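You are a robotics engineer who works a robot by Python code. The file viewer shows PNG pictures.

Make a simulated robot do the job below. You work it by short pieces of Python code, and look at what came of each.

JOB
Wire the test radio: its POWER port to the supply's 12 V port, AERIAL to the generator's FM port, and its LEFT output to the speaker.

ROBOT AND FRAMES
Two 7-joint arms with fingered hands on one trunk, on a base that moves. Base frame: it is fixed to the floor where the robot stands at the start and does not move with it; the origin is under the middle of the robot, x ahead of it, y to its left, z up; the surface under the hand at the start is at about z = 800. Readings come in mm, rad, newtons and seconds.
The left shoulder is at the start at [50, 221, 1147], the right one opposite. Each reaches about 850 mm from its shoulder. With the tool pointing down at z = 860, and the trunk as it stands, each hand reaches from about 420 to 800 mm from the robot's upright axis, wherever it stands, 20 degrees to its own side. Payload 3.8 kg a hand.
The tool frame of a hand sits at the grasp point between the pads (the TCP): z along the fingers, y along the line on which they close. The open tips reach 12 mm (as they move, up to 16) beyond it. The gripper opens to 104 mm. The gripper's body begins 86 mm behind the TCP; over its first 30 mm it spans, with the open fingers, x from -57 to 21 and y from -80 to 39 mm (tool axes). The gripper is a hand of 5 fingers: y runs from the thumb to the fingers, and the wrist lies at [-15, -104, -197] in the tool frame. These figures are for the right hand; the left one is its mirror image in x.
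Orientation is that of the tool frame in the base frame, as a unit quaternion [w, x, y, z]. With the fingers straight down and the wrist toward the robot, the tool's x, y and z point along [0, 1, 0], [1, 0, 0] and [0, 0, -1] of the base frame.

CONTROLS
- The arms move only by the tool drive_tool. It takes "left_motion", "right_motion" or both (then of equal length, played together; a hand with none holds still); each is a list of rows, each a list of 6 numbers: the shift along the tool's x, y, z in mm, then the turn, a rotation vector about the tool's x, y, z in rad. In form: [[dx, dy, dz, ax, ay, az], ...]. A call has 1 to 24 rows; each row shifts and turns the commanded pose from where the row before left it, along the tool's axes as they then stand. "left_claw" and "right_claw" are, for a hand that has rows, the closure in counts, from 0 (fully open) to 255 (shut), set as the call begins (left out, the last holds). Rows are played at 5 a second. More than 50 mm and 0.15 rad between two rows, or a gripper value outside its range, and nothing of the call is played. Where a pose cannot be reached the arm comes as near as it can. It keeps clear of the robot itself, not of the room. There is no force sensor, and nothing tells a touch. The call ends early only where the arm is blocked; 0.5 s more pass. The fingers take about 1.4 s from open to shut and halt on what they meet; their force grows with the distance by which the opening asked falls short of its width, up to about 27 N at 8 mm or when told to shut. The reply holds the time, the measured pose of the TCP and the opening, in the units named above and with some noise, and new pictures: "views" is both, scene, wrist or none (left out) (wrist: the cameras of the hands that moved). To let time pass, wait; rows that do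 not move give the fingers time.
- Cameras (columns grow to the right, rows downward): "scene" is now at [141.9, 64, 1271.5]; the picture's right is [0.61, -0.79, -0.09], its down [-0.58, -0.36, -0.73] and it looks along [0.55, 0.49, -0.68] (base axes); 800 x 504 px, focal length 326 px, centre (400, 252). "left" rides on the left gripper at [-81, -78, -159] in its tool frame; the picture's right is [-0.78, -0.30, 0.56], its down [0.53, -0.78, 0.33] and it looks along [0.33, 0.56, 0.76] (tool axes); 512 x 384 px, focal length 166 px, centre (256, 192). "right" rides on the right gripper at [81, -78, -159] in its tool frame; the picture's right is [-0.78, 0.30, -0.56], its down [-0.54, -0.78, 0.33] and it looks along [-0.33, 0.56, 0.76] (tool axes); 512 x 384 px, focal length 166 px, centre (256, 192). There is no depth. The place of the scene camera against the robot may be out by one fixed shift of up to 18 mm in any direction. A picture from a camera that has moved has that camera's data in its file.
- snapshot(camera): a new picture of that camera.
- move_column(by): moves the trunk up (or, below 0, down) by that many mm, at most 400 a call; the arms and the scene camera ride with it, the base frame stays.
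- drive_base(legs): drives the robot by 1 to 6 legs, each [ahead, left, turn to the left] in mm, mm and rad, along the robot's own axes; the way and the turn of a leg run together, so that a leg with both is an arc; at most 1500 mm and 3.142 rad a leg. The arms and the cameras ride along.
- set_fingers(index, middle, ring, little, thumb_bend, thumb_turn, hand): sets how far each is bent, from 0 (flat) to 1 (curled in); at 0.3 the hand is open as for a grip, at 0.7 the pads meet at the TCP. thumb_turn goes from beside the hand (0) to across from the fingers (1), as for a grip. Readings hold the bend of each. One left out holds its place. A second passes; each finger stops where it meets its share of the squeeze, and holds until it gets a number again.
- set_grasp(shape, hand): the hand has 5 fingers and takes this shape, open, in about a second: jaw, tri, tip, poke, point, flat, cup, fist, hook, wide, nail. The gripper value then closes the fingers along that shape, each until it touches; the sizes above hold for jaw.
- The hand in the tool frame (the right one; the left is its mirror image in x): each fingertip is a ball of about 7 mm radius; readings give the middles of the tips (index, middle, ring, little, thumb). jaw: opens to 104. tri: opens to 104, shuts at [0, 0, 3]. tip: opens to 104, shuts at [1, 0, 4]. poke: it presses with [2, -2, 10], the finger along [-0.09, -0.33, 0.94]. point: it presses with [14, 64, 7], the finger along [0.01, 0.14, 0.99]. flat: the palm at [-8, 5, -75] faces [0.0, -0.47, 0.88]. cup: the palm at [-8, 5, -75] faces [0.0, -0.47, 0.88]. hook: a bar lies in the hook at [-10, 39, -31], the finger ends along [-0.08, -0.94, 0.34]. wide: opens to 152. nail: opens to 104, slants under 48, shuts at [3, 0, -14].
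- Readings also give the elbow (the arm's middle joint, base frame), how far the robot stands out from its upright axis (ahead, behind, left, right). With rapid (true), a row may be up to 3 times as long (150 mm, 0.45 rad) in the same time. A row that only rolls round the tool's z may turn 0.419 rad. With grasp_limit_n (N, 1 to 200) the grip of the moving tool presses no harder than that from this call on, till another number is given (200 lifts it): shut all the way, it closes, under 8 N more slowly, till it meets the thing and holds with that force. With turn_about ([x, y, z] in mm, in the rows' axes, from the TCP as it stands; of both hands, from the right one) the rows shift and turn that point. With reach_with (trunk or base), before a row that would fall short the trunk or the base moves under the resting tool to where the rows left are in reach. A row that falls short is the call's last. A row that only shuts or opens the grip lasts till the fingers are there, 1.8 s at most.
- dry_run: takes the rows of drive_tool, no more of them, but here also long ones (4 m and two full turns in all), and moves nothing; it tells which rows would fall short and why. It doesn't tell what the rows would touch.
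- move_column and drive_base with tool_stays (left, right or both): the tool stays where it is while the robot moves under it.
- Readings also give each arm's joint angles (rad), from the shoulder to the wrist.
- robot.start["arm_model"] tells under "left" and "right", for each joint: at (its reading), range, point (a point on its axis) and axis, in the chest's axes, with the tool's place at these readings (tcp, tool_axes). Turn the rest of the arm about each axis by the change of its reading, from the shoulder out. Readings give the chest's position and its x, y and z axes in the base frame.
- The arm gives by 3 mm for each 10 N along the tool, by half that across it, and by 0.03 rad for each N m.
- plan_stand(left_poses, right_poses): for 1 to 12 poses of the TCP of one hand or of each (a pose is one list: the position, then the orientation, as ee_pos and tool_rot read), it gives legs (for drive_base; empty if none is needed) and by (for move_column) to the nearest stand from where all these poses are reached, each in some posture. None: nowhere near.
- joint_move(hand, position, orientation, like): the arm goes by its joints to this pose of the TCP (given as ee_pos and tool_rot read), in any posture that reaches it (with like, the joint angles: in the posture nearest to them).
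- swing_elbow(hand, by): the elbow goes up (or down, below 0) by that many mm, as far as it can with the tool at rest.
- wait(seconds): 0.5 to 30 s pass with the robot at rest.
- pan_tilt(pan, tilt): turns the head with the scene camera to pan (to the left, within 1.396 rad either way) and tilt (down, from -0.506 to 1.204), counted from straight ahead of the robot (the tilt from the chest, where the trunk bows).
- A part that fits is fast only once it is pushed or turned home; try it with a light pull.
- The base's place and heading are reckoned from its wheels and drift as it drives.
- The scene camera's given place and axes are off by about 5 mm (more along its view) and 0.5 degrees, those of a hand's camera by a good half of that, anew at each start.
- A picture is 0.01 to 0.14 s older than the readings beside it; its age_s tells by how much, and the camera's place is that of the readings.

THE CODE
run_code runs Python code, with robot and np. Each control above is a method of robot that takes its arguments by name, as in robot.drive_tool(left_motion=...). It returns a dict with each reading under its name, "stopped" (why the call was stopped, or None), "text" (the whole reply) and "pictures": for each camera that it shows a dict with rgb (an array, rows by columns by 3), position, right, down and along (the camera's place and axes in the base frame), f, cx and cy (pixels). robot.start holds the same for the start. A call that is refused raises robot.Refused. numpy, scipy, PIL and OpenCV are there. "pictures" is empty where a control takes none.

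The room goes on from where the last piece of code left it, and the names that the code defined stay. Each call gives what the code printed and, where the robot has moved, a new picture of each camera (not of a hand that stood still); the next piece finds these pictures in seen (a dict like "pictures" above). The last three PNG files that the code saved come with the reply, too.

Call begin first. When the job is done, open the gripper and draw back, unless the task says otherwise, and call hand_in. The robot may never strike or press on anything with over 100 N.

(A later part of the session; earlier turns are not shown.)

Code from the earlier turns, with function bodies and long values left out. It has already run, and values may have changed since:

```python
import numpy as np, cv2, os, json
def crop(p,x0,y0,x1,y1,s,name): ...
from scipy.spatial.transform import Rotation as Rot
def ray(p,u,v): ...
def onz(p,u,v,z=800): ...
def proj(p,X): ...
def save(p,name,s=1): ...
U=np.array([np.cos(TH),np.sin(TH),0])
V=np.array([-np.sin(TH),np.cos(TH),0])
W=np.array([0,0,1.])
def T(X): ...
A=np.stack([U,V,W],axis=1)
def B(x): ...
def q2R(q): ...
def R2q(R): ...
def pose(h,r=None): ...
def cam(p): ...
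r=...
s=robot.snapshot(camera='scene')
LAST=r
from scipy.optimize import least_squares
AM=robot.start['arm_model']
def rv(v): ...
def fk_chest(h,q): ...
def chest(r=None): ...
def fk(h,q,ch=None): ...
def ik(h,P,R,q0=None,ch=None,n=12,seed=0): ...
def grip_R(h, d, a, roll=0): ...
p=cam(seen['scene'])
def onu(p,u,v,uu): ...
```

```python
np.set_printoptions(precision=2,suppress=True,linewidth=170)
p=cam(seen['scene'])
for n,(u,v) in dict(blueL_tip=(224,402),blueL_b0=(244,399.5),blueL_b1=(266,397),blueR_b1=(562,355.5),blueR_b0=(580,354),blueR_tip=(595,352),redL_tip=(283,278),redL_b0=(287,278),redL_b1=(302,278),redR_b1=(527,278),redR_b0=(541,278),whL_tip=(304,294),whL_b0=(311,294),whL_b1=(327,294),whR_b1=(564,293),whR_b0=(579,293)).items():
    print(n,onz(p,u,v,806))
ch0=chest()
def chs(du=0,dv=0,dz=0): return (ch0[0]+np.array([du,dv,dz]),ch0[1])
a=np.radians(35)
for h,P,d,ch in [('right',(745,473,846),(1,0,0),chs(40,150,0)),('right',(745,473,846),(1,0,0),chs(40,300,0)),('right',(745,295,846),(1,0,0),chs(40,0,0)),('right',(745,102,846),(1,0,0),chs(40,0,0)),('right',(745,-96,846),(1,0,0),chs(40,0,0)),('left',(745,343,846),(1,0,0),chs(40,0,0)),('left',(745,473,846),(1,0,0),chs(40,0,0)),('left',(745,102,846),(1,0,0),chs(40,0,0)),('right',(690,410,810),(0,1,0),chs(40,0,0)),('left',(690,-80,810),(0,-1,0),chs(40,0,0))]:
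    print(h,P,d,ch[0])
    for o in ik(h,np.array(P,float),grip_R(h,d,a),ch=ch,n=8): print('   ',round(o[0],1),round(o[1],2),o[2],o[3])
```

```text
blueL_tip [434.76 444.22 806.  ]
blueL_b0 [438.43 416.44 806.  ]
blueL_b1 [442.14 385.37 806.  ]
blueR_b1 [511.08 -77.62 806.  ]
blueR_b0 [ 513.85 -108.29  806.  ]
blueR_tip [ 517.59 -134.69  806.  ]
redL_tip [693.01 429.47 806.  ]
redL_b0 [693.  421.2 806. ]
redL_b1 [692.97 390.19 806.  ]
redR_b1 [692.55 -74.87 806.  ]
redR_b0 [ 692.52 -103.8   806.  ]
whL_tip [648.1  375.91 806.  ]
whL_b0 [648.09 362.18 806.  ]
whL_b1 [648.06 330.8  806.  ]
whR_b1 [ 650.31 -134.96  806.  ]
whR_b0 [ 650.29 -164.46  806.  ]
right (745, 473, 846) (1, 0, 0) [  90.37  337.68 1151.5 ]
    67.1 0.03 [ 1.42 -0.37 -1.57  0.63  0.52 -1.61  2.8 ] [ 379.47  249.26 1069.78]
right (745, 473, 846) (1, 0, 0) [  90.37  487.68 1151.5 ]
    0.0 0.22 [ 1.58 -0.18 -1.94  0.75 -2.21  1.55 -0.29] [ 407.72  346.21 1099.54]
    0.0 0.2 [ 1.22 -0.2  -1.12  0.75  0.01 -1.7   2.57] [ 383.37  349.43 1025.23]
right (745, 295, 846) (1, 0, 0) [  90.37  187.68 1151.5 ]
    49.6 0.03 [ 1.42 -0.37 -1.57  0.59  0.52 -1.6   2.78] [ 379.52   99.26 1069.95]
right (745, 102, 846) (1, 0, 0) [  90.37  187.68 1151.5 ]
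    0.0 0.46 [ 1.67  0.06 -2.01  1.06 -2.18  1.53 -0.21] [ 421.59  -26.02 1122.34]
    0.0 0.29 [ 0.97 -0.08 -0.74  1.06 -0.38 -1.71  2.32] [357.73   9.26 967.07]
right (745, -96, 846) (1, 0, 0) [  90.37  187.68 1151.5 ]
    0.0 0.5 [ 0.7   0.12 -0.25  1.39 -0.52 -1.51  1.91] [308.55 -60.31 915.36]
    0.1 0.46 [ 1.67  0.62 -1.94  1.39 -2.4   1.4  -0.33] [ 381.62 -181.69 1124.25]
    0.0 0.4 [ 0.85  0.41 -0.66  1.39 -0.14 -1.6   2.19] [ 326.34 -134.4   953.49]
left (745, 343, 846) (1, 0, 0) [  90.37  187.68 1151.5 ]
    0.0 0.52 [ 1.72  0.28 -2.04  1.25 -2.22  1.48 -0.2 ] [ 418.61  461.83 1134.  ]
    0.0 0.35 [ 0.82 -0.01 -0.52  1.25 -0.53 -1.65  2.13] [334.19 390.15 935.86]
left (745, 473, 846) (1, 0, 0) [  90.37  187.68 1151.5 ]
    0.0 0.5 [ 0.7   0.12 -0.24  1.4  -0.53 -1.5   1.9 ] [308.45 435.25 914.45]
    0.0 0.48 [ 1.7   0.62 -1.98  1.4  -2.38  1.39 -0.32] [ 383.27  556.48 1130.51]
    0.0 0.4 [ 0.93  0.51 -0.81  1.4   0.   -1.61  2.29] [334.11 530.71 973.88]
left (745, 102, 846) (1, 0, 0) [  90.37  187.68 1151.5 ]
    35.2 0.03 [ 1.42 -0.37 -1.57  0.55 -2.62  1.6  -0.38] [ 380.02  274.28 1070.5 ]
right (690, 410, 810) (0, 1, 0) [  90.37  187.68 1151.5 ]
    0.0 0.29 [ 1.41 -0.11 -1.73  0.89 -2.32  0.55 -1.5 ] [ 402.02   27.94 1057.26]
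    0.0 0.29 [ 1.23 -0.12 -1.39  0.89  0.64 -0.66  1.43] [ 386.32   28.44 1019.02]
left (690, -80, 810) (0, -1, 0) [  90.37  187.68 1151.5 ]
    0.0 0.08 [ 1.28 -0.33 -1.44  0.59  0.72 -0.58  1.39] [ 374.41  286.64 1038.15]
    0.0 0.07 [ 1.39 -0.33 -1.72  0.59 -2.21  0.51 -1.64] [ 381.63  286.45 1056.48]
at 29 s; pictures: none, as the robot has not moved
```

```python
SPH=np.array([[0,0,2,11],[5,28,-22,12],[5,42,-52,15],[-12,30,-35,14],[-30,30,-40,14],[-47,25,-48,13],[-15,0,-50,14],[-35,-5,-58,14],[3,-25,-22,13],[3,-38,-52,20],[0,-40,-85,25],[-18,10,-90,42],[-18,-30,-120,45],[-15,-70,-160,50],[-15,-104,-197,60],[85,-84,-168,32],[45,-85,-170,25]],float)
BOX={'table':((370,-196,770),(960,555,800)),'sup':((767,398,800),(905,551,904)),'rad':((765,168,800),(925,374,885)),'gen':((766,12,800),(890,144,900)),'spk':((762,-168,800),(880,-18,1029)),'wall':((950,-2000,0),(1200,2000,3000)),'lwall':((-2000,985,0),(2000,1300,3000))}
def sph(h,P,R,q=None,ch=None):
    S=SPH.copy()
    if h=='left': S[:,0]*=-1
    C=S[:,:3]@R.T+P; r=S[:,3]
    if q is not None:
        pts=fk(h,q,ch)[2]; el,wr=pts[3],pts[5]
        C=np.vstack([C]+[el+(wr-el)*t for t in (0,.25,.5,.75,1)]); r=np.r_[r,70,55,50,50,60]
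    return C,r
def clear(h,P,R,q=None,ch=None,skip=0):
    C,r=sph(h,P,R,q,ch); C=C[skip:]; r=r[skip:]; best=(1e9,None,None)
    for n,(lo,hi) in BOX.items():
        d=np.linalg.norm(np.maximum(np.maximum(np.array(lo)-C,C-np.array(hi)),0),axis=1)-r
        i=d.argmin()
        if d[i]<best[0]: best=(round(float(d[i]),1),n,int(i)+skip)
    return best
CAMT={}
for h in ('left','right'):
    p=cam(robot.start['pictures'][h]); P,R=pose(h,robot.start)
    CAMT[h]=(R.T@(p['position']-P), R.T@np.stack([p['right'],p['down'],p['along']],axis=1))
    print(CAMT[h])
def campred(h,P,R):
    c,M=CAMT[h]; M=R@M
    return dict(position=P+R@c,right=M[:,0],down=M[:,1],along=M[:,2],f=166.,cx=256.,cy=192.)
CMD={}
def sync(h=None):
    for k in ([h] if h else ['left','right']): CMD[k]=pose(k)
def mkrows(P0,R0,P1,R1,step=25,ang=0.1,nmin=1):
    w=Rot.from_matrix(R0.T@R1).as_rotvec()
    n=int(max(nmin,np.ceil(np.linalg.norm(P1-P0)/step),np.ceil(np.linalg.norm(w)/ang)))
    rows=[]; R=R0.copy(); path=[]
    for i in range(n):
        rows.append([float(x) for x in np.r_[R.T@(P1-P0)/n,w/n]]); R=R@rv(w/n); path.append((P0+(P1-P0)*(i+1)/n,R.copy()))
    return rows,path
def go(h,P=None,R=None,step=25,ang=0.1,claw=None,views='none',minclear=None,tail=0,**kw):
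    global LAST
    P0,R0=CMD[h]; P=P0 if P is None else np.array(P,float); R=R0 if R is None else R
    rows,path=mkrows(P0,R0,P,R,step,ang)
    if minclear is not None:
        c=min((clear(h,a,b) for a,b in path),key=lambda x:x[0])
        if c[0]<minclear: raise Exception('clearance %s'%(c,))
    rows+= [[0.]*6]*tail
    for i in range(0,len(rows),24):
        k={h+'_motion':rows[i:i+24],'views':views if i+24>=len(rows) else 'none'}
        if claw is not None: k[h+'_claw']=int(claw)
        LAST=robot.drive_tool(**k,**kw)
        if LAST['stopped']:
            print('STOPPED',LAST['stopped']); sync(h); raise Exception('stopped')
    CMD[h]=(P,R)
    Pm,Rm=pose(h); e=Pm-P; er=Rot.from_matrix(Rm@R.T).as_rotvec()
    if np.linalg.norm(e)>6: print('WARN err',e,er,LAST['text'][:300])
    return e,np.degrees(er)
def dry(h,P,R):
    rows,_=mkrows(*CMD[h],np.array(P,float),R,45,0.14)
    if len(rows)>24: rows,_=mkrows(*CMD[h],np.array(P,float),R,100,0.3)
    return robot.dry_run(**{h+'_motion':rows})['text']
def snap(c):
    global LAST
    s=robot.snapshot(camera=c); return cam(s['pictures'][c])
LAST=robot.set_grasp(shape='tip',hand='left')
LAST=robot.drive_tool(left_motion=[[0]*6],left_claw=255,views='none')
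sync()
s=robot.snapshot(camera='left'); print(s.keys())
print(dry('left',(600,450,950),grip_R('left',(1,0,0),np.radians(55))))
print(dry('right',(600,0,950),grip_R('right',(1,0,0),np.radians(55))))
```

```text
(array([ -79.87,  -78.07, -159.62]), array([[-0.78,  0.53,  0.33],
       [-0.3 , -0.78,  0.55],
       [ 0.55,  0.33,  0.76]]))
(array([  80.96,  -81.9 , -159.17]), array([[-0.78, -0.53, -0.34],
       [ 0.29, -0.78,  0.55],
       [-0.56,  0.33,  0.76]]))
dict_keys(['stopped', 'text', 'taken', 'pictures'])
every row is in reach
left fingertips at the last pose, as now bent (base frame): [[356.0, 667.0, 949.0], [316.0, 638.0, 969.0], [303.0, 629.0, 961.0], [293.0, 622.0, 956.0], [360.0, 654.0, 947.0]]
every row is in reach
right fingertips at the last pose, as now bent (base frame): [[537.0, 249.0, 962.0], [496.0, 235.0, 978.0], [481.0, 230.0, 968.0], [470.0, 227.0, 961.0], [532.0, 256.0, 961.0]]
at 34 s; pictures: scene, left
```

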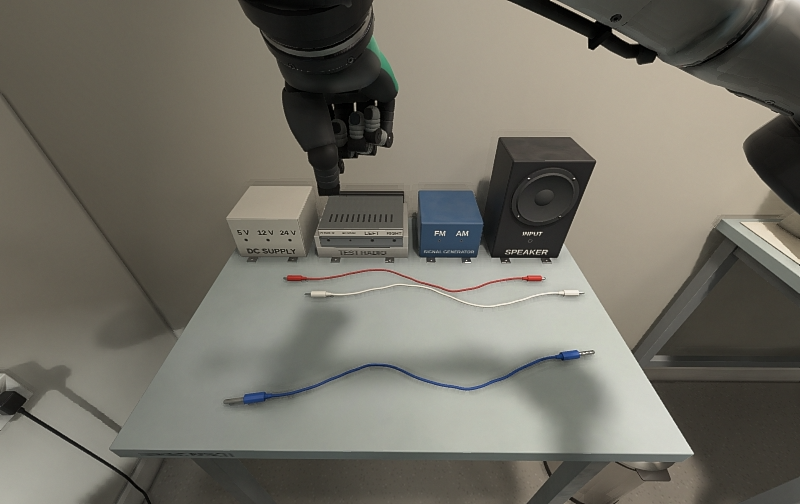

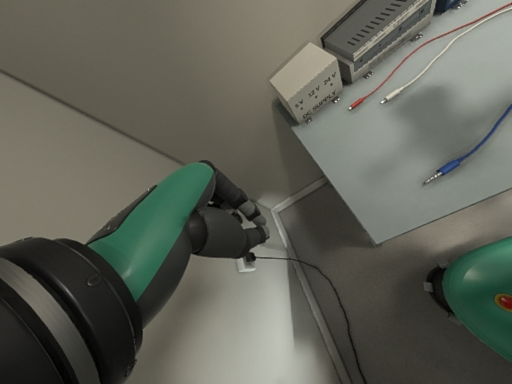

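```python
def camrel(h):
    r=robot.drive_tool(**{h+'_motion':[[0]*6]},views='wrist'); p=cam(r['pictures'][h]); P,R=pose(h,r)
    return R.T@(p['position']-P), R.T@np.stack([p['right'],p['down'],p['along']],axis=1)
np.set_printoptions(precision=4)
for h in ('left','right'):
    L=[camrel(h) for i in range(3)]
    print([l[0] for l in L]); print(L[0][1])
np.set_printoptions(precision=2)
LAST=robot.wait(seconds=0.5); sync()
print(go('right',(560,0,1050),grip_R('right',(1,0,0),np.radians(55)),minclear=20))
print(go('left',(580,450,1000),grip_R('left',(1,0,0),np.radians(55)),minclear=20))
print(LAST['text'])
```

```text
[array([ -82.0504,  -78.7851, -158.9   ]), array([ -82.0504,  -78.7851, -159.    ]), array([ -82.0504,  -78.7851, -158.9   ])]
[[-0.776   0.5361  0.3326]
 [-0.2978 -0.776   0.556 ]
 [ 0.5562  0.3323  0.7618]]
[array([  81.8338,  -81.2453, -160.1265]), array([  81.8338,  -81.2453, -160.1265]), array([  81.8338,  -81.2453, -160.1265])]
[[-0.775  -0.5356 -0.3353]
 [ 0.2952 -0.776   0.5574]
 [-0.5587  0.333   0.7596]]
(array([-0.4 ,  2.73,  0.4 ]), array([-0.13,  0.11,  0.08]))
(array([ 1.38, -2.02, -2.1 ]), array([-0.14,  0.27, -0.08]))
clock: 47.2
left_ee_pos: [337.8, 651.6, 997.9]
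left_tool_rot: [0.449, -0.192, 0.867, 0.098]
left_opening: 0.0
left_shape: tip
left_bend: [0.76, 0.98, 1.0, 1.0, 0.74, 1.0]
left_fingertips: [[-4.9, -14.1, -4.1], [8.9, 0.3, -54.7], [26.1, -3.7, -66.3], [37.3, -5.0, -69.8], [7.2, 9.3, -3.7]]
left_joint angles: [0.471, 0.36, -0.375, 2.222, -0.524, -1.82, 2.023]
left_elbow: [-23.4, 541.2, 893.5]
right_ee_pos: [506.9, 238.1, 1049.9]
right_tool_rot: [-0.1, 0.865, 0.195, 0.451]
right_opening: 0.0
right_shape: nail
right_bend: [0.77, 1.0, 1.0, 1.0, 0.51, 1.0]
right_fingertips: [[4.2, 3.1, -13.9], [-8.0, -1.3, -58.3], [-24.7, -4.2, -65.6], [-37.0, -5.7, -71.2], [1.7, -5.4, -15.1]]
right_joint angles: [2.231, 0.67, -2.061, 2.218, -2.229, 1.869, 0.197]
right_elbow: [360.6, -47.1, 1255.1]
left joints allow a turn about the tool's z of: [6.283, -0.873]
trunk travel left (down, up): [-225.0, 231.0]
robot x, y, heading: [-44.9, 185.8, 0.434]
stands out: [552.0, 365.0, 379.0, 446.0]
chest position: [-33.9, 192.3, 1153.7]
chest axes: [[0.8986, 0.4157, -0.1405], [-0.4199, 0.9076, -0.0003], [0.1274, 0.0592, 0.9901]]
head pan, tilt: [0.002, 0.55]
at 47 s; pictures: scene, right, left
```

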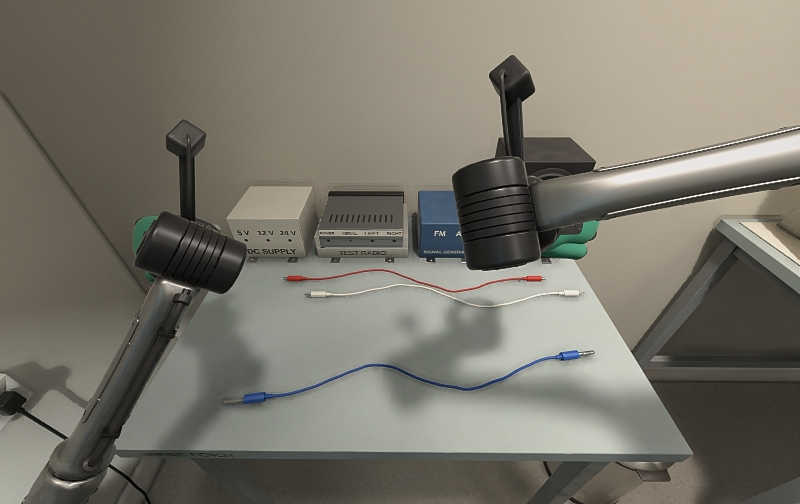

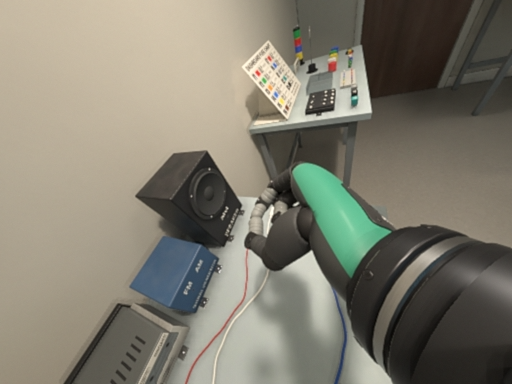

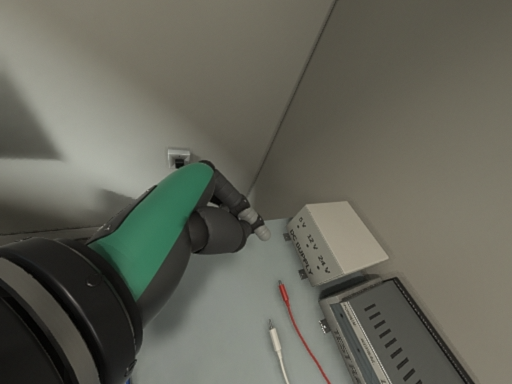

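```python
go('left',claw=180); go('right',claw=180)
P0,R0=CMD['left']
for d in [(0,0,0),(2,0,0),(4,0,0),(4,2,0),(4,2,2),(4,2,2.5),(0,0,0),(20,0,0),(0,0,0)]:
    e,er=go('left',P0+np.array(d),views='wrist'); p=cam(LAST['pictures']['left'])
    f=fk('left',LAST['left_joint angles'])[0]
    print(d,'read-cmd',e,er,'cam-cmd',p['position']-CMD['left'][0],p['along']*100,'fk-cmd',f-CMD['left'][0],LAST['chest position'])
print(LAST['left_fingertips'],LAST['left_opening'])
```

```text
(0, 0, 0) read-cmd [ 1.52 -2.19 -2.2 ] [-0.06  0.41 -0.19] cam-cmd [-82.93 -80.45 156.1 ] [ 43.05  55.53 -71.16] fk-cmd [ 0.34 -1.78 -0.96] [-33.5, 192.1, 1153.7]
(2, 0, 0) read-cmd [ 0.26 -1.55 -1.4 ] [ 0.01  0.24 -0.13] cam-cmd [-84.63 -79.81 157.  ] [ 42.87  55.71 -71.12] fk-cmd [-0.47 -1.57  0.03] [-33.5, 192.1, 1153.7]
(4, 0, 0) read-cmd [-0.56 -0.44 -1.  ] [-0.09  0.26 -0.18] cam-cmd [-84.33 -79.12 156.5 ] [ 42.97  55.59 -71.16] fk-cmd [-1.02 -0.91 -0.28] [-33.5, 192.1, 1153.7]
(4, 2, 0) read-cmd [-0.85 -0.21 -1.  ] [ 0.04  0.39 -0.14] cam-cmd [-84.1  -79.69 158.2 ] [ 42.96  55.6  -71.16] fk-cmd [-0.54 -0.84  1.38] [-33.5, 192.1, 1153.7]
(4, 2, 2) read-cmd [-1.29 -0.45 -1.2 ] [ 0.11  0.22 -0.08] cam-cmd [-84.03 -79.06 157.4 ] [ 43.    55.57 -71.16] fk-cmd [-1.59 -1.01  0.31] [-33.6, 192.1, 1153.7]
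(4, 2, 2.5) read-cmd [-0.69 -0.83 -0.8 ] [ 0.11  0.22 -0.08] cam-cmd [-83.99 -78.74 157.9 ] [ 42.99  55.55 -71.17] fk-cmd [-1.29 -0.17  1.39] [-33.6, 192.1, 1153.7]
(0, 0, 0) read-cmd [-0.6  -1.54 -0.6 ] [-0.01  0.14 -0.14] cam-cmd [-84.16 -77.89 157.4 ] [ 43.18  55.67 -70.96] fk-cmd [-1.14 -0.48  1.51] [-33.6, 192.0, 1153.7]
(20, 0, 0) read-cmd [-0.57  0.5   1.  ] [ 0.01  0.24 -0.13] cam-cmd [-84.92 -78.03 157.  ] [ 42.98  55.52 -71.21] fk-cmd [-0.65 -0.62  1.47] [-33.7, 192.1, 1153.7]
(0, 0, 0) read-cmd [-0.11 -1.66 -0.2 ] [-0.01  0.14 -0.14] cam-cmd [-83.28 -79.3  158.8 ] [ 43.16  55.64 -71.  ] fk-cmd [ 0.2  -0.81 -1.65] [-32.5, 192.4, 1151.7]
[[-0.2, 21.7, 4.3], [9.1, -3.7, -47.0], [24.9, -6.8, -56.3], [35.4, -7.7, -61.4], [0.0, -23.6, 2.3]] 30.6
at 56 s; pictures: scene, right, left
```

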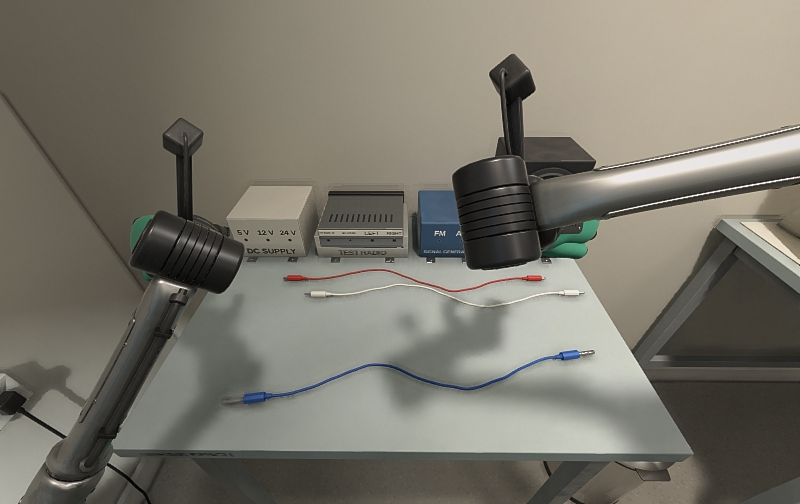

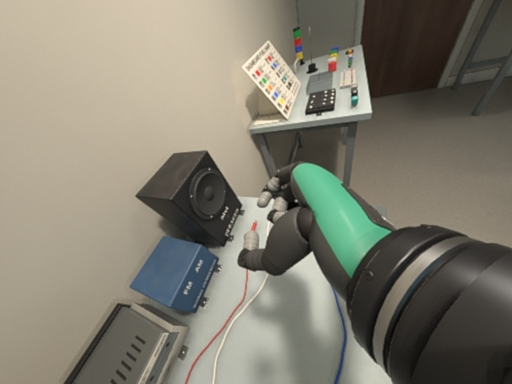

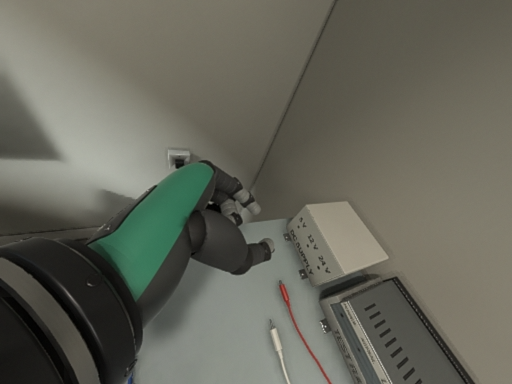

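```python
def ortho(M):
    u_,_,v_=np.linalg.svd(M); return u_@v_
for h,sg in (('left',-1),('right',1)):
    M=np.array([[-0.776,0.536,0.333],[-0.297,-0.776,0.556],[0.557,0.333,0.761]])
    if h=='right': M=np.array([[-0.776,-0.536,-0.333],[0.297,-0.776,0.556],[-0.557,0.333,0.761]])
    CAMT[h]=(np.array([81.*sg,-78.5,-159.3]),ortho(M))
def infree(h,px,m=25):
    c,r_=px
    if not(m<c<512-m and m<r_<384-m): return False
    if h=='right': c=512-c
    return c>300 or r_<135
def viewplan(h,C,targets,n=6000,minc=25,other=True,seed=0,top=10,jit=0,Rref=None,qref=None,maxoff=60):
    rs=np.random.RandomState(seed); Rref=CMD[h][1] if Rref is None else Rref; out=[]
    Rs=Rot.random(n,random_state=rs).as_matrix(); c,M=CAMT[h]
    oh='left' if h=='right' else 'right'
    OC,Or=sph(oh,*CMD[oh],LAST[oh+'_joint angles']) if other is True else (other if other else (None,None))
    for R in Rs:
        Cc=np.array(C,float)+jit*rs.uniform(-1,1,3); P=Cc-R@c; p=campred(h,P,R)
        ok=all((np.array(t)-Cc)@p['along']>np.cos(np.radians(maxoff))*np.linalg.norm(np.array(t)-Cc) and infree(h,proj(p,t)) for t in targets)
        if not ok or clear(h,P,R)[0]<minc: continue
        if OC is not None:
            S,r_=sph(h,P,R)
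            if (np.linalg.norm(S[:,None]-OC[None],axis=2)-r_[:,None]-Or[None]).min()<15: continue
        out.append((Rot.from_matrix(Rref.T@R).magnitude(),P,R))
    out.sort(key=lambda o:o[0]); res=[]
    for ang,P,R in out[:top]:
        o=ik(h,P,R,q0=np.array(LAST[h+'_joint angles'] if qref is None else qref))[0]
        if o[0]<2 and clear(h,P,R,o[2])[0]>=minc: res.append((ang,P,R,o[2],o[1]))
    return res,len(out)
res,n=viewplan('left',(650,380,915),[(767,473,846),(767,343,846),(767,295,846)],n=20000)
print(n)
for a_,P,R,q,m in res: print(round(a_,2),P,R[:,2],q,round(m,2),clear('left',P,R,q))
res2,n=viewplan('right',(650,150,915),[(767,248,846),(767,102,846)],n=20000)
print(n)
for a_,P,R,q,m in res2: print(round(a_,2),P,R[:,2],q,round(m,2),clear('right',P,R,q))
```

```text
10
2.87 [842.4  398.92 941.88] [ 0.83  0.45 -0.33] [ 1.43  0.59 -1.49  1.13  0.05 -0.37  0.09] 1.0 (26.2, 'sup', 0)
2.9 [843.11 379.44 943.44] [ 0.87  0.35 -0.33] [ 1.46  0.59 -1.55  1.12  0.03 -0.25  0.15] 1.0 (29.5, 'sup', 8)
3.04 [843.38 363.25 935.57] [ 0.89  0.33 -0.32] [ 1.62  0.54 -1.83  1.09  0.08 -0.22  0.21] 0.74 (28.8, 'sup', 8)
3.05 [843.4  386.01 940.68] [ 0.84  0.47 -0.27] [ 1.41  0.55 -1.44  1.12  0.19 -0.42 -0.26] 0.95 (26.8, 'sup', 0)
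27
2.61 [832.76 161.54 982.58] [ 0.77 -0.52  0.37] [ 1.66 -0.21 -2.32  0.61 -2.83  0.87  2.87] 0.03 (28.8, 'rad', 11)
at 56 s; pictures: none, as the robot has not moved
```

```python
for C in [(640,330,960),(640,330,990),(600,300,940)]:
    res,n=viewplan('left',C,[(767,343,846),(767,295,846),(767,248,846)],n=20000,jit=15,top=6)
    print(C,n)
    for a_,P,R,q,m in res: print(round(a_,2),P,R[:,2],q,round(m,2),clear('left',P,R,q))
```

```text
(640, 330, 960) 169
1.6 [700.13 175.62 874.42] [ 0.78 -0.6  -0.19] [ 0.67 -0.12 -0.23  1.44  0.38 -1.32  2.87] 0.13 (27.6, 'table', 2)
1.84 [833.15 341.78 945.64] [ 0.8  -0.24 -0.55] [ 0.94  0.39 -0.61  1.05 -0.79  0.06  1.4 ] 0.79 (33.3, 'sup', 9)
1.86 [826.39 365.72 959.43] [ 0.81 -0.16 -0.56] [ 1.    0.54 -0.81  1.17 -0.75 -0.08  1.49] 0.94 (35.5, 'sup', 9)
1.86 [826.9  350.21 952.38] [ 0.8  -0.22 -0.56] [ 0.97  0.48 -0.73  1.12 -0.78  0.    1.47] 0.88 (34.2, 'sup', 9)
(640, 330, 990) 258
1.08 [708.49 430.35 852.02] [ 0.35 -0.09 -0.93] [ 0.72  0.5  -0.54  1.58  0.01 -1.22  1.24] 0.79 (27.3, 'sup', 2)
1.38 [719.79 179.24 877.13] [ 0.79 -0.6  -0.16] [ 0.68 -0.11 -0.3   1.42  0.21 -1.21  2.76] 0.24 (30.2, 'table', 2)
1.38 [695.07 444.89 849.88] [ 0.18 -0.01 -0.98] [ 0.8   0.58 -0.59  1.56  0.22 -1.26  0.94] 0.75 (26.5, 'sup', 2)
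1.41 [683.42 174.01 871.03] [ 0.71 -0.59 -0.38] [ 0.75 -0.13 -0.3   1.41  0.28 -1.53  2.88] 0.12 (36.8, 'table', 2)
1.43 [678.84 170.19 864.81] [ 0.7  -0.64 -0.31] [ 0.68 -0.1  -0.3   1.47  0.32 -1.44  2.81] 0.19 (25.7, 'table', 2)
1.45 [712.09 194.11 859.75] [ 0.84 -0.38 -0.39] [ 0.74 -0.32 -0.12  1.32 -0.08 -1.45  2.97] 0.03 (26.1, 'table', 2)
(600, 300, 940) 240
0.85 [728.26 415.95 892.31] [ 0.91  0.05 -0.41] [ 0.54  0.36 -0.6   1.48 -1.12 -0.99  2.2 ] 0.77 (25.9, 'sup', 0)
1.36 [774.05 377.33 943.26] [ 0.94 -0.09 -0.33] [ 0.75  0.51 -0.79  1.37 -1.31 -0.68  2.27] 0.73 (30.2, 'sup', 8)
1.52 [695.67 440.6  846.04] [ 0.39  0.22 -0.9 ] [ 0.7   0.61 -0.69  1.66 -0.13 -1.12  0.97] 0.85 (33.2, 'table', 0)
1.7 [792.77 339.01 944.87] [ 0.92 -0.14 -0.37] [ 0.93  0.56 -0.99  1.27 -1.42 -0.52  2.28] 0.72 (31.8, 'rad', 8)
1.73 [706.04 444.01 882.61] [ 0.42  0.38 -0.83] [ 0.79  0.63 -0.75  1.67 -0.16 -1.15  0.8 ] 0.84 (33.0, 'sup', 1)
at 56 s; pictures: none, as the robot has not moved
```

```python
VIEWS=[]
def rec(h,tag,n=3):
    ps=[snap(h) for i in range(n)]
    p=dict(ps[-1]); p['rgbf']=np.mean([q['rgb'].astype(np.float32) for q in ps],axis=0); p['rgb']=np.clip(p['rgbf']+.5,0,255).astype(np.uint8)
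    p['tag']=tag; p['h']=h
    if h!='scene': p['cmd']=CMD[h]; p['read']=pose(h)
    VIEWS.append(p); return p
res,n=viewplan('left',(600,300,940),[(767,343,846),(767,295,846),(767,248,846)],n=20000,jit=15,top=6)
VP=res
a_,P,R,q,m=res[0]
print(go('left',P+[-30,0,60],R,claw=215,minclear=20))
print(go('left',P,R,minclear=20,step=15))
p=rec('left','v1'); save(p,'a.png',3)
```

```text
(array([-0.62, -1.39, -2.61]), array([ 0.03,  0.18, -0.35]))
(array([ 1.71, -2.56, -0.41]), array([-0.15,  0.08, -0.36]))
at 59 s; pictures: scene, left, a.png
```

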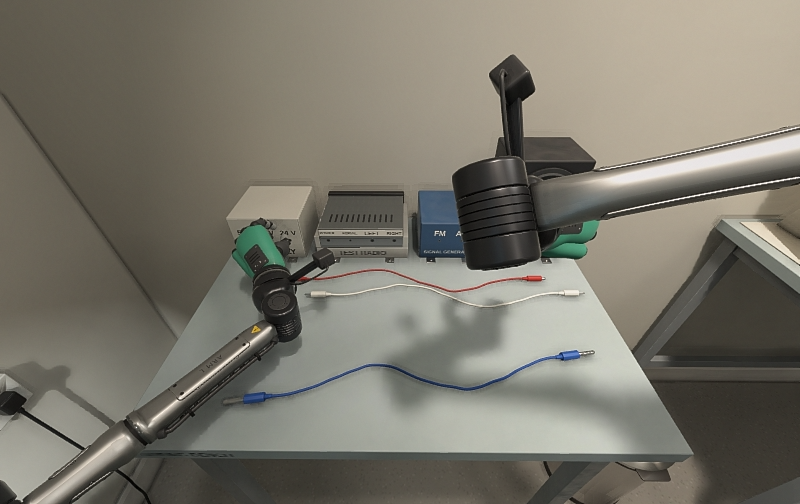

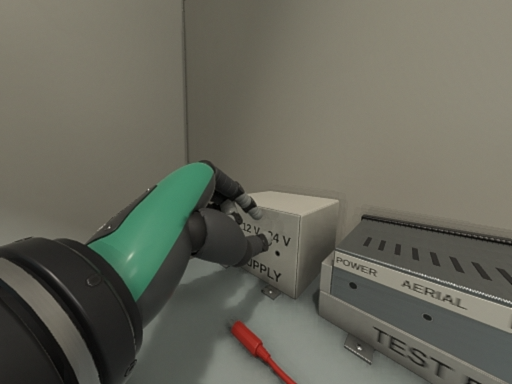

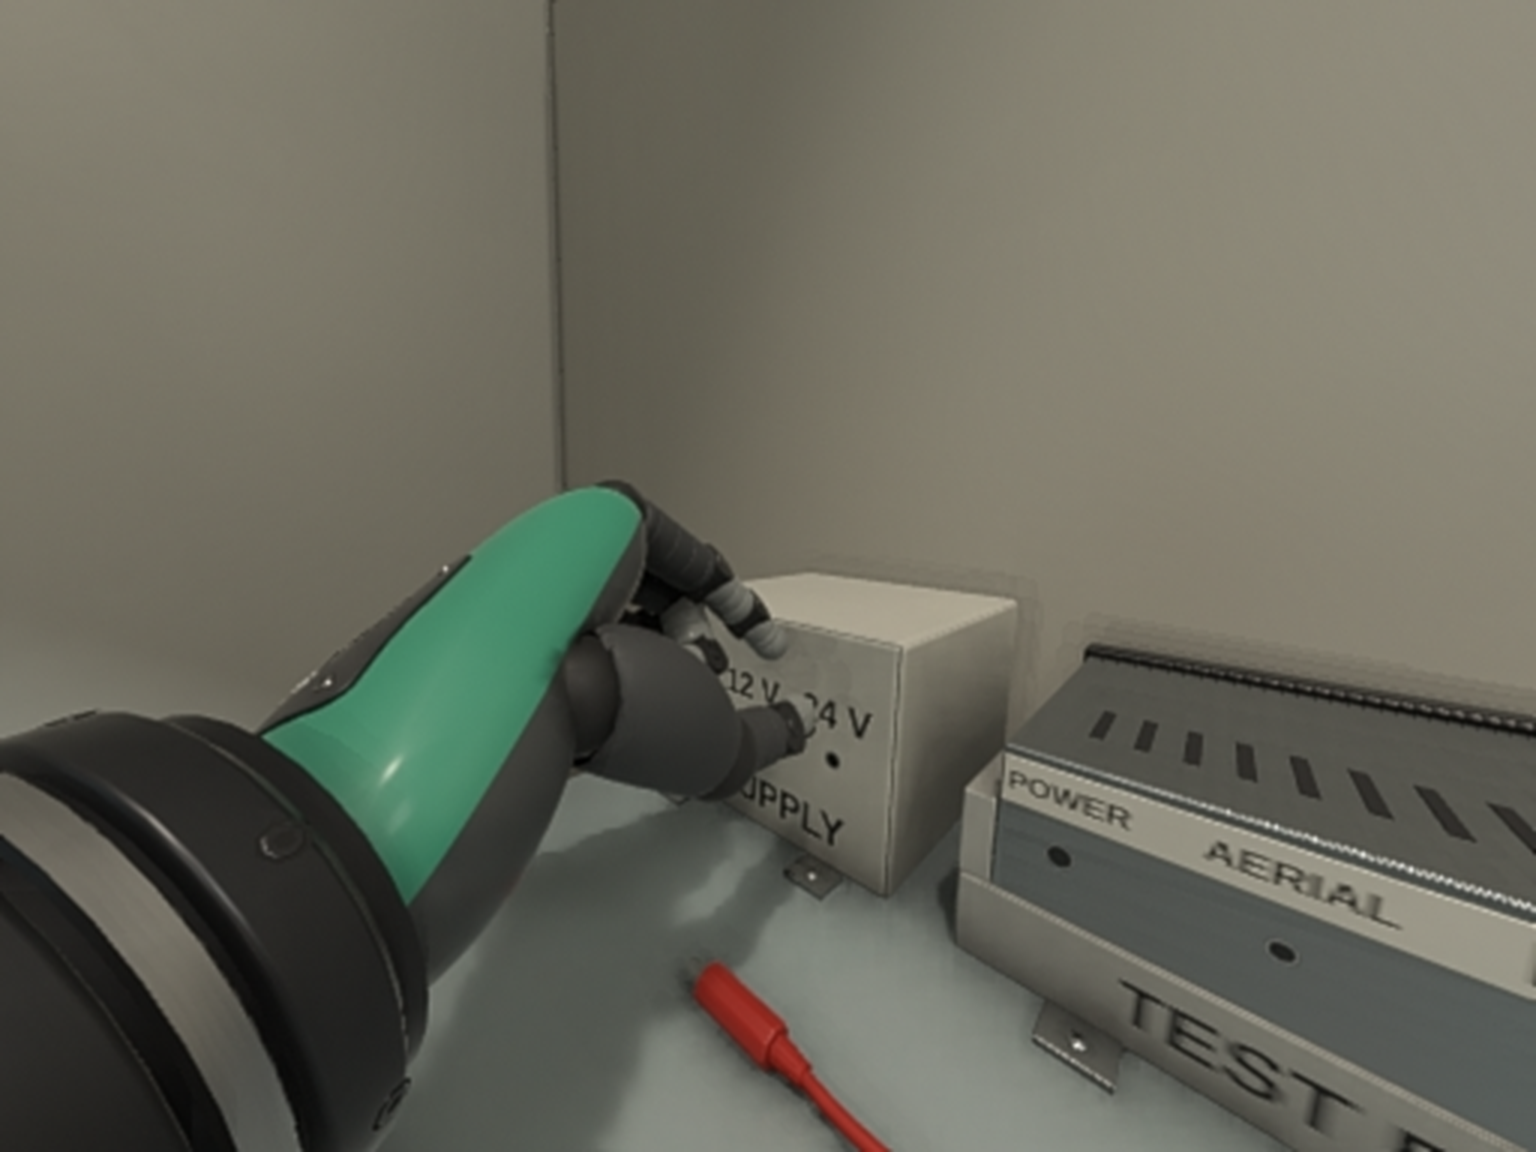

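```python
p=VIEWS[-1]
for n,X in dict(v24=(767,426,847),pw=(767,343,846),ae=(767,295,846),le=(767,248,846)).items(): print(n,proj(p,X))
P1_,R1_=CMD['left']
print(go('left',P1_+[-15,-90,10],minclear=15)); p=rec('left','v2'); save(p,'a.png',2)
print(go('left',P1_+[-15,140,10],minclear=15)); p=rec('left','v3'); save(p,'b.png',2)
print(go('left',P1_+[-110,50,10],minclear=15)); p=rec('left','v4'); save(p,'c.png',2)
```

```text
v24 [268.98 246.41]
pw [329.78 272.06]
ae [385.22 294.84]
le [468.11 328.88]
(array([-2.97, -1.68, -1.21]), array([ 0.03,  0.24, -0.21]))
(array([-0.67, -1.08, -1.31]), array([-0.03,  0.16, -0.25]))
(array([-0.89,  0.57, -1.21]), array([-0.09,  0.15, -0.16]))
at 65 s; pictures: scene, left, a.png, b.png, c.png
```

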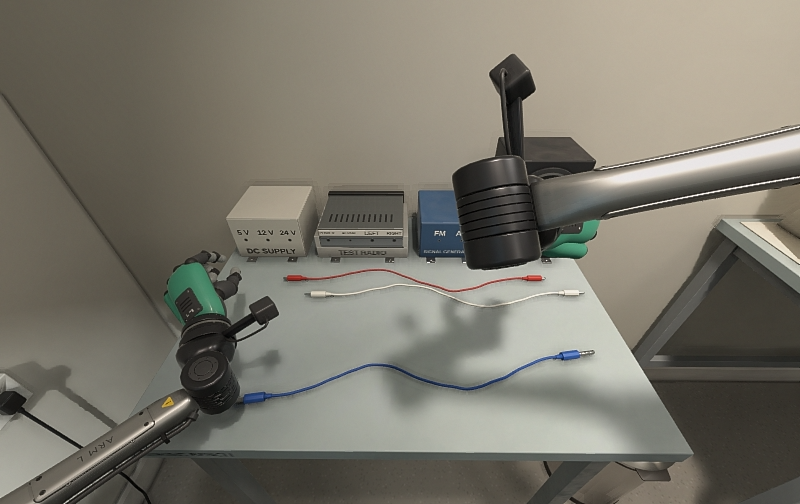

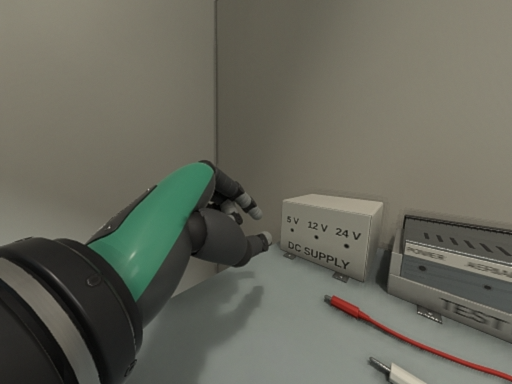

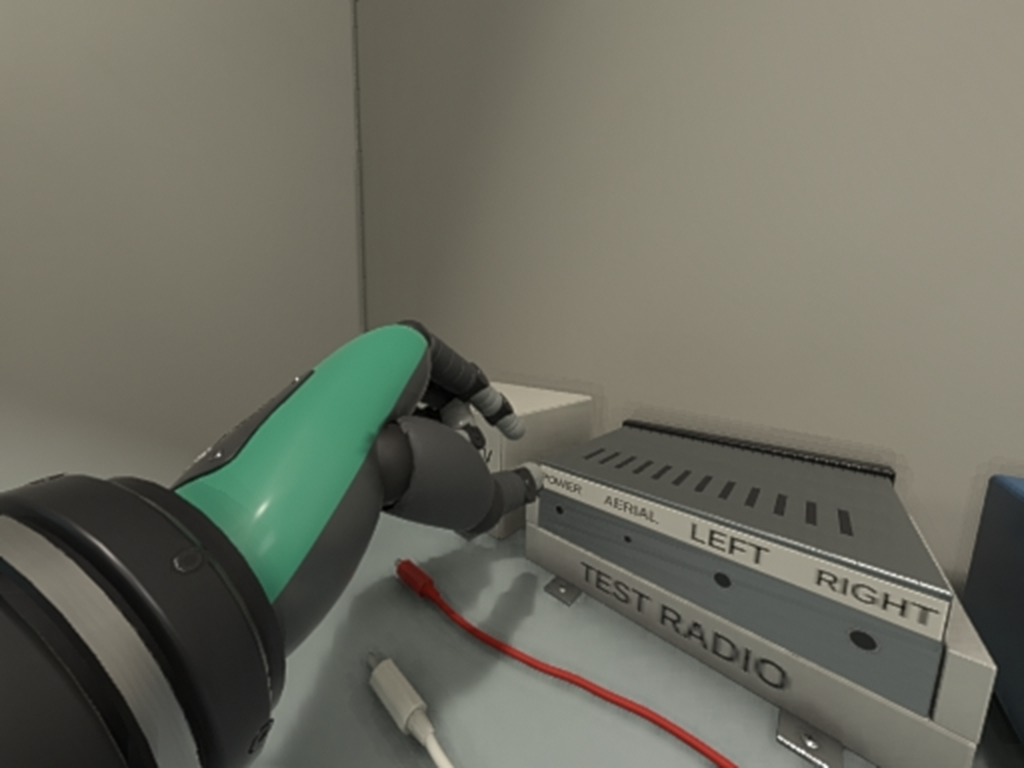

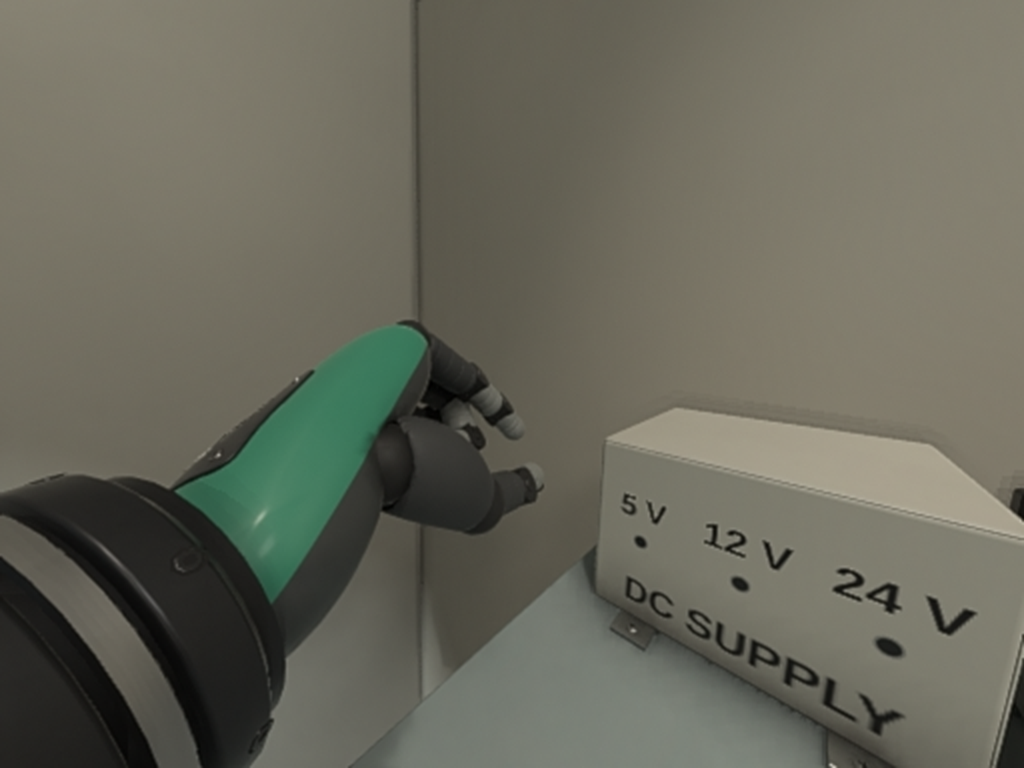

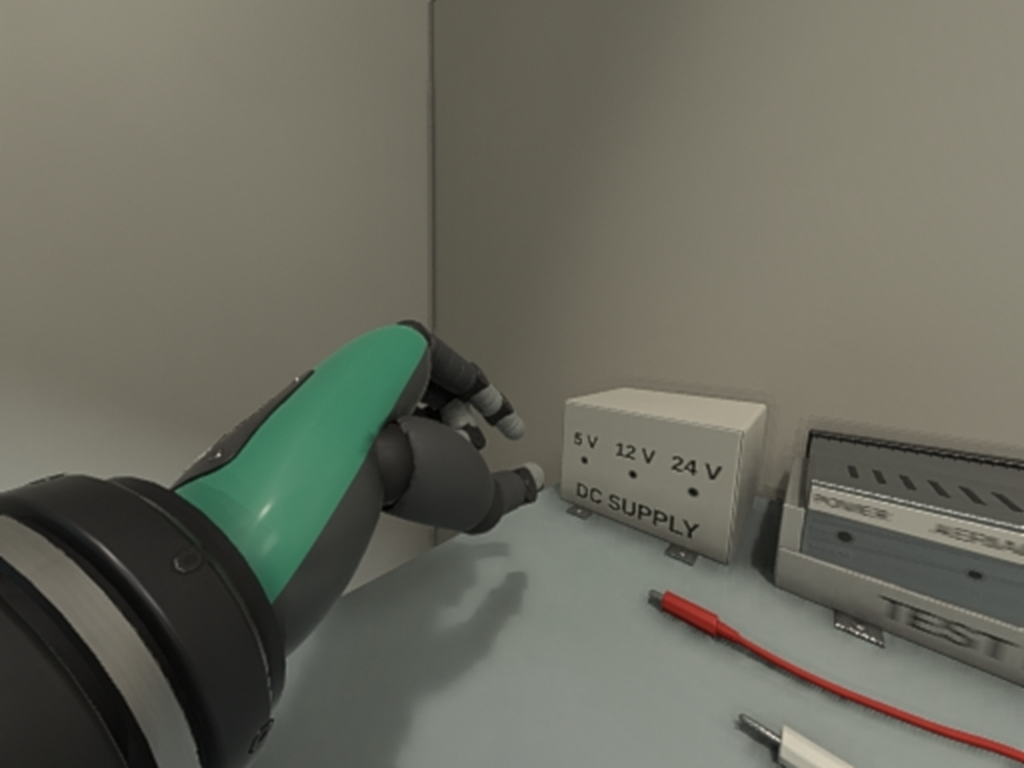

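```python
def gray(p): 
    return (p['rgbf'] if 'rgbf' in p else p['rgb'].astype(np.float32)).mean(axis=2)
def blob(p,u,v,r=5,dark=True):
    # subpixel centre of a dark/light spot; coordinates with pixel centres at +0.5
    g=gray(p); u0,v0=u,v
    for it in range(4):
        yy,xx=np.mgrid[int(v0)-r-3:int(v0)+r+4,int(u0)-r-3:int(u0)+r+4]
        ok=(yy>=0)&(xx>=0)&(yy<g.shape[0])&(xx<g.shape[1]); yy,xx=yy[ok],xx[ok]
        d=np.hypot(xx+.5-u0,yy+.5-v0); val=g[yy,xx]
        bg=np.median(val[(d>r)&(d<r+2)]); w=(bg-val) if dark else (val-bg)
        pk=w[d<=r].max(); w=np.clip(w-0.25*pk,0,None)*(d<=r)
        u0,v0=((xx+.5)*w).sum()/w.sum(),((yy+.5)*w).sum()/w.sum()
    return np.array([u0,v0])
def tri(obs):
    Am=np.zeros((3,3)); b=np.zeros(3)
    for p,px in obs:
        d=ray(p,*px); M=np.eye(3)-np.outer(d,d); Am+=M; b+=M@p['position']
    X=np.linalg.solve(Am,b); return X,[proj(p,X)-px for p,px in obs]
Vw={p['tag']:p for p in VIEWS}
raw={'v1':dict(v24=(277.5,253.5),pw=(353,285.5),ae=(427.5,317.3)),
'v2':dict(pw=(279.5,255),ae=(313.7,269.5),le=(361.3,290),ri=(431.7,320.3)),
'v3':dict(v5=(320.5,271),v12=(370,292),v24=(444.5,323.7)),
'v4':dict(v5=(292.3,230),v12=(316.3,237),v24=(346.5,246),pw=(422.5,268.5),ae=(487.5,287.5))}
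OBS={}
for t,d in raw.items():
    for n,px in d.items():
        b=blob(Vw[t],*px,r=8 if n in('ri',) or (t,n)==('v3','v24') else 5); OBS[(t,n)]=b
for n in ('v5','v12','v24','pw','ae'):
    print(n,*tri([(Vw[t],b) for (t,k),b in OBS.items() if k==n]))
for t in Vw: print(t,Vw[t]['position'])
```

```text
v5 [748.33 493.98 852.36] [array([ 0.21, -0.13]), array([-0.12,  0.07])]
v12 [747.83 447.53 852.72] [array([ 0.19, -0.17]), array([-0.1 ,  0.09])]
v24 [750.44 400.93 851.69] [array([-0.39,  0.19]), array([-0.42, -1.16]), array([0.38, 0.3 ])]
pw [750.87 318.29 851.25] [array([-0.64,  0.25]), array([ 0.22, -0.8 ]), array([0.52, 0.7 ])]
ae [750.07 270.92 851.74] [array([-1.23, -0.02]), array([ 0.16, -0.87]), array([1.17, 0.96])]
v1 [585.95 293.94 953.3 ]
v2 [570.76 204.27 963.  ]
v3 [569.73 435.76 961.9 ]
v4 [475.95 347.18 963.3 ]
at 65 s; pictures: none, as the robot has not moved
```

```python
BOX={'table':((355,-222,770),(945,535,806)),'sup':((748,373,800),(890,526,909)),'rad':((748,143,800),(910,349,890)),'gen':((748,-13,800),(875,119,905)),'spk':((745,-193,800),(865,-43,1035)),'wall':((930,-2000,0),(1200,2000,3000)),'lwall':((-2000,960,0),(2000,1300,3000))}
d2=np.radians
print(go('left',(670,400,900),grip_R('left',(1,0,0),d2(55)),minclear=15)); p=rec('left','v5'); save(p,'a.png',2)
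print(go('left',(640,450,880),grip_R('left',(0,-1,0),d2(10)),minclear=15)); p=rec('left','v6'); save(p,'b.png',2)
print(dry('left',(560,560,1000),grip_R('left',(1,0,0),d2(55))))
print(go('left',(620,500,930),grip_R('left',(0.7,-0.7,0),d2(35)),minclear=15)); p=rec('left','v7'); save(p,'c.png',2)
print(LAST['left_joint angles'])
```

```text
(array([ 1.3 , -0.31, -0.5 ]), array([ 0.14,  0.37, -0.09]))
(array([ 0.17, -0.39, -0.4 ]), array([ 0.14,  0.1 , -0.07]))
every row is in reach
left fingertips at the last pose, as now bent (base frame): [[268.0, 759.0, 997.0], [233.0, 722.0, 1019.0], [219.0, 712.0, 1011.0], [210.0, 707.0, 1005.0], [280.0, 730.0, 997.0]]
(array([-0.07,  0.19, -0.8 ]), array([-0.14,  0.11, -0.09]))
[0.431, 0.958, -0.22, 1.995, 0.565, -1.199, 1.51]
at 73 s; pictures: scene, left, a.png, b.png, c.png
```

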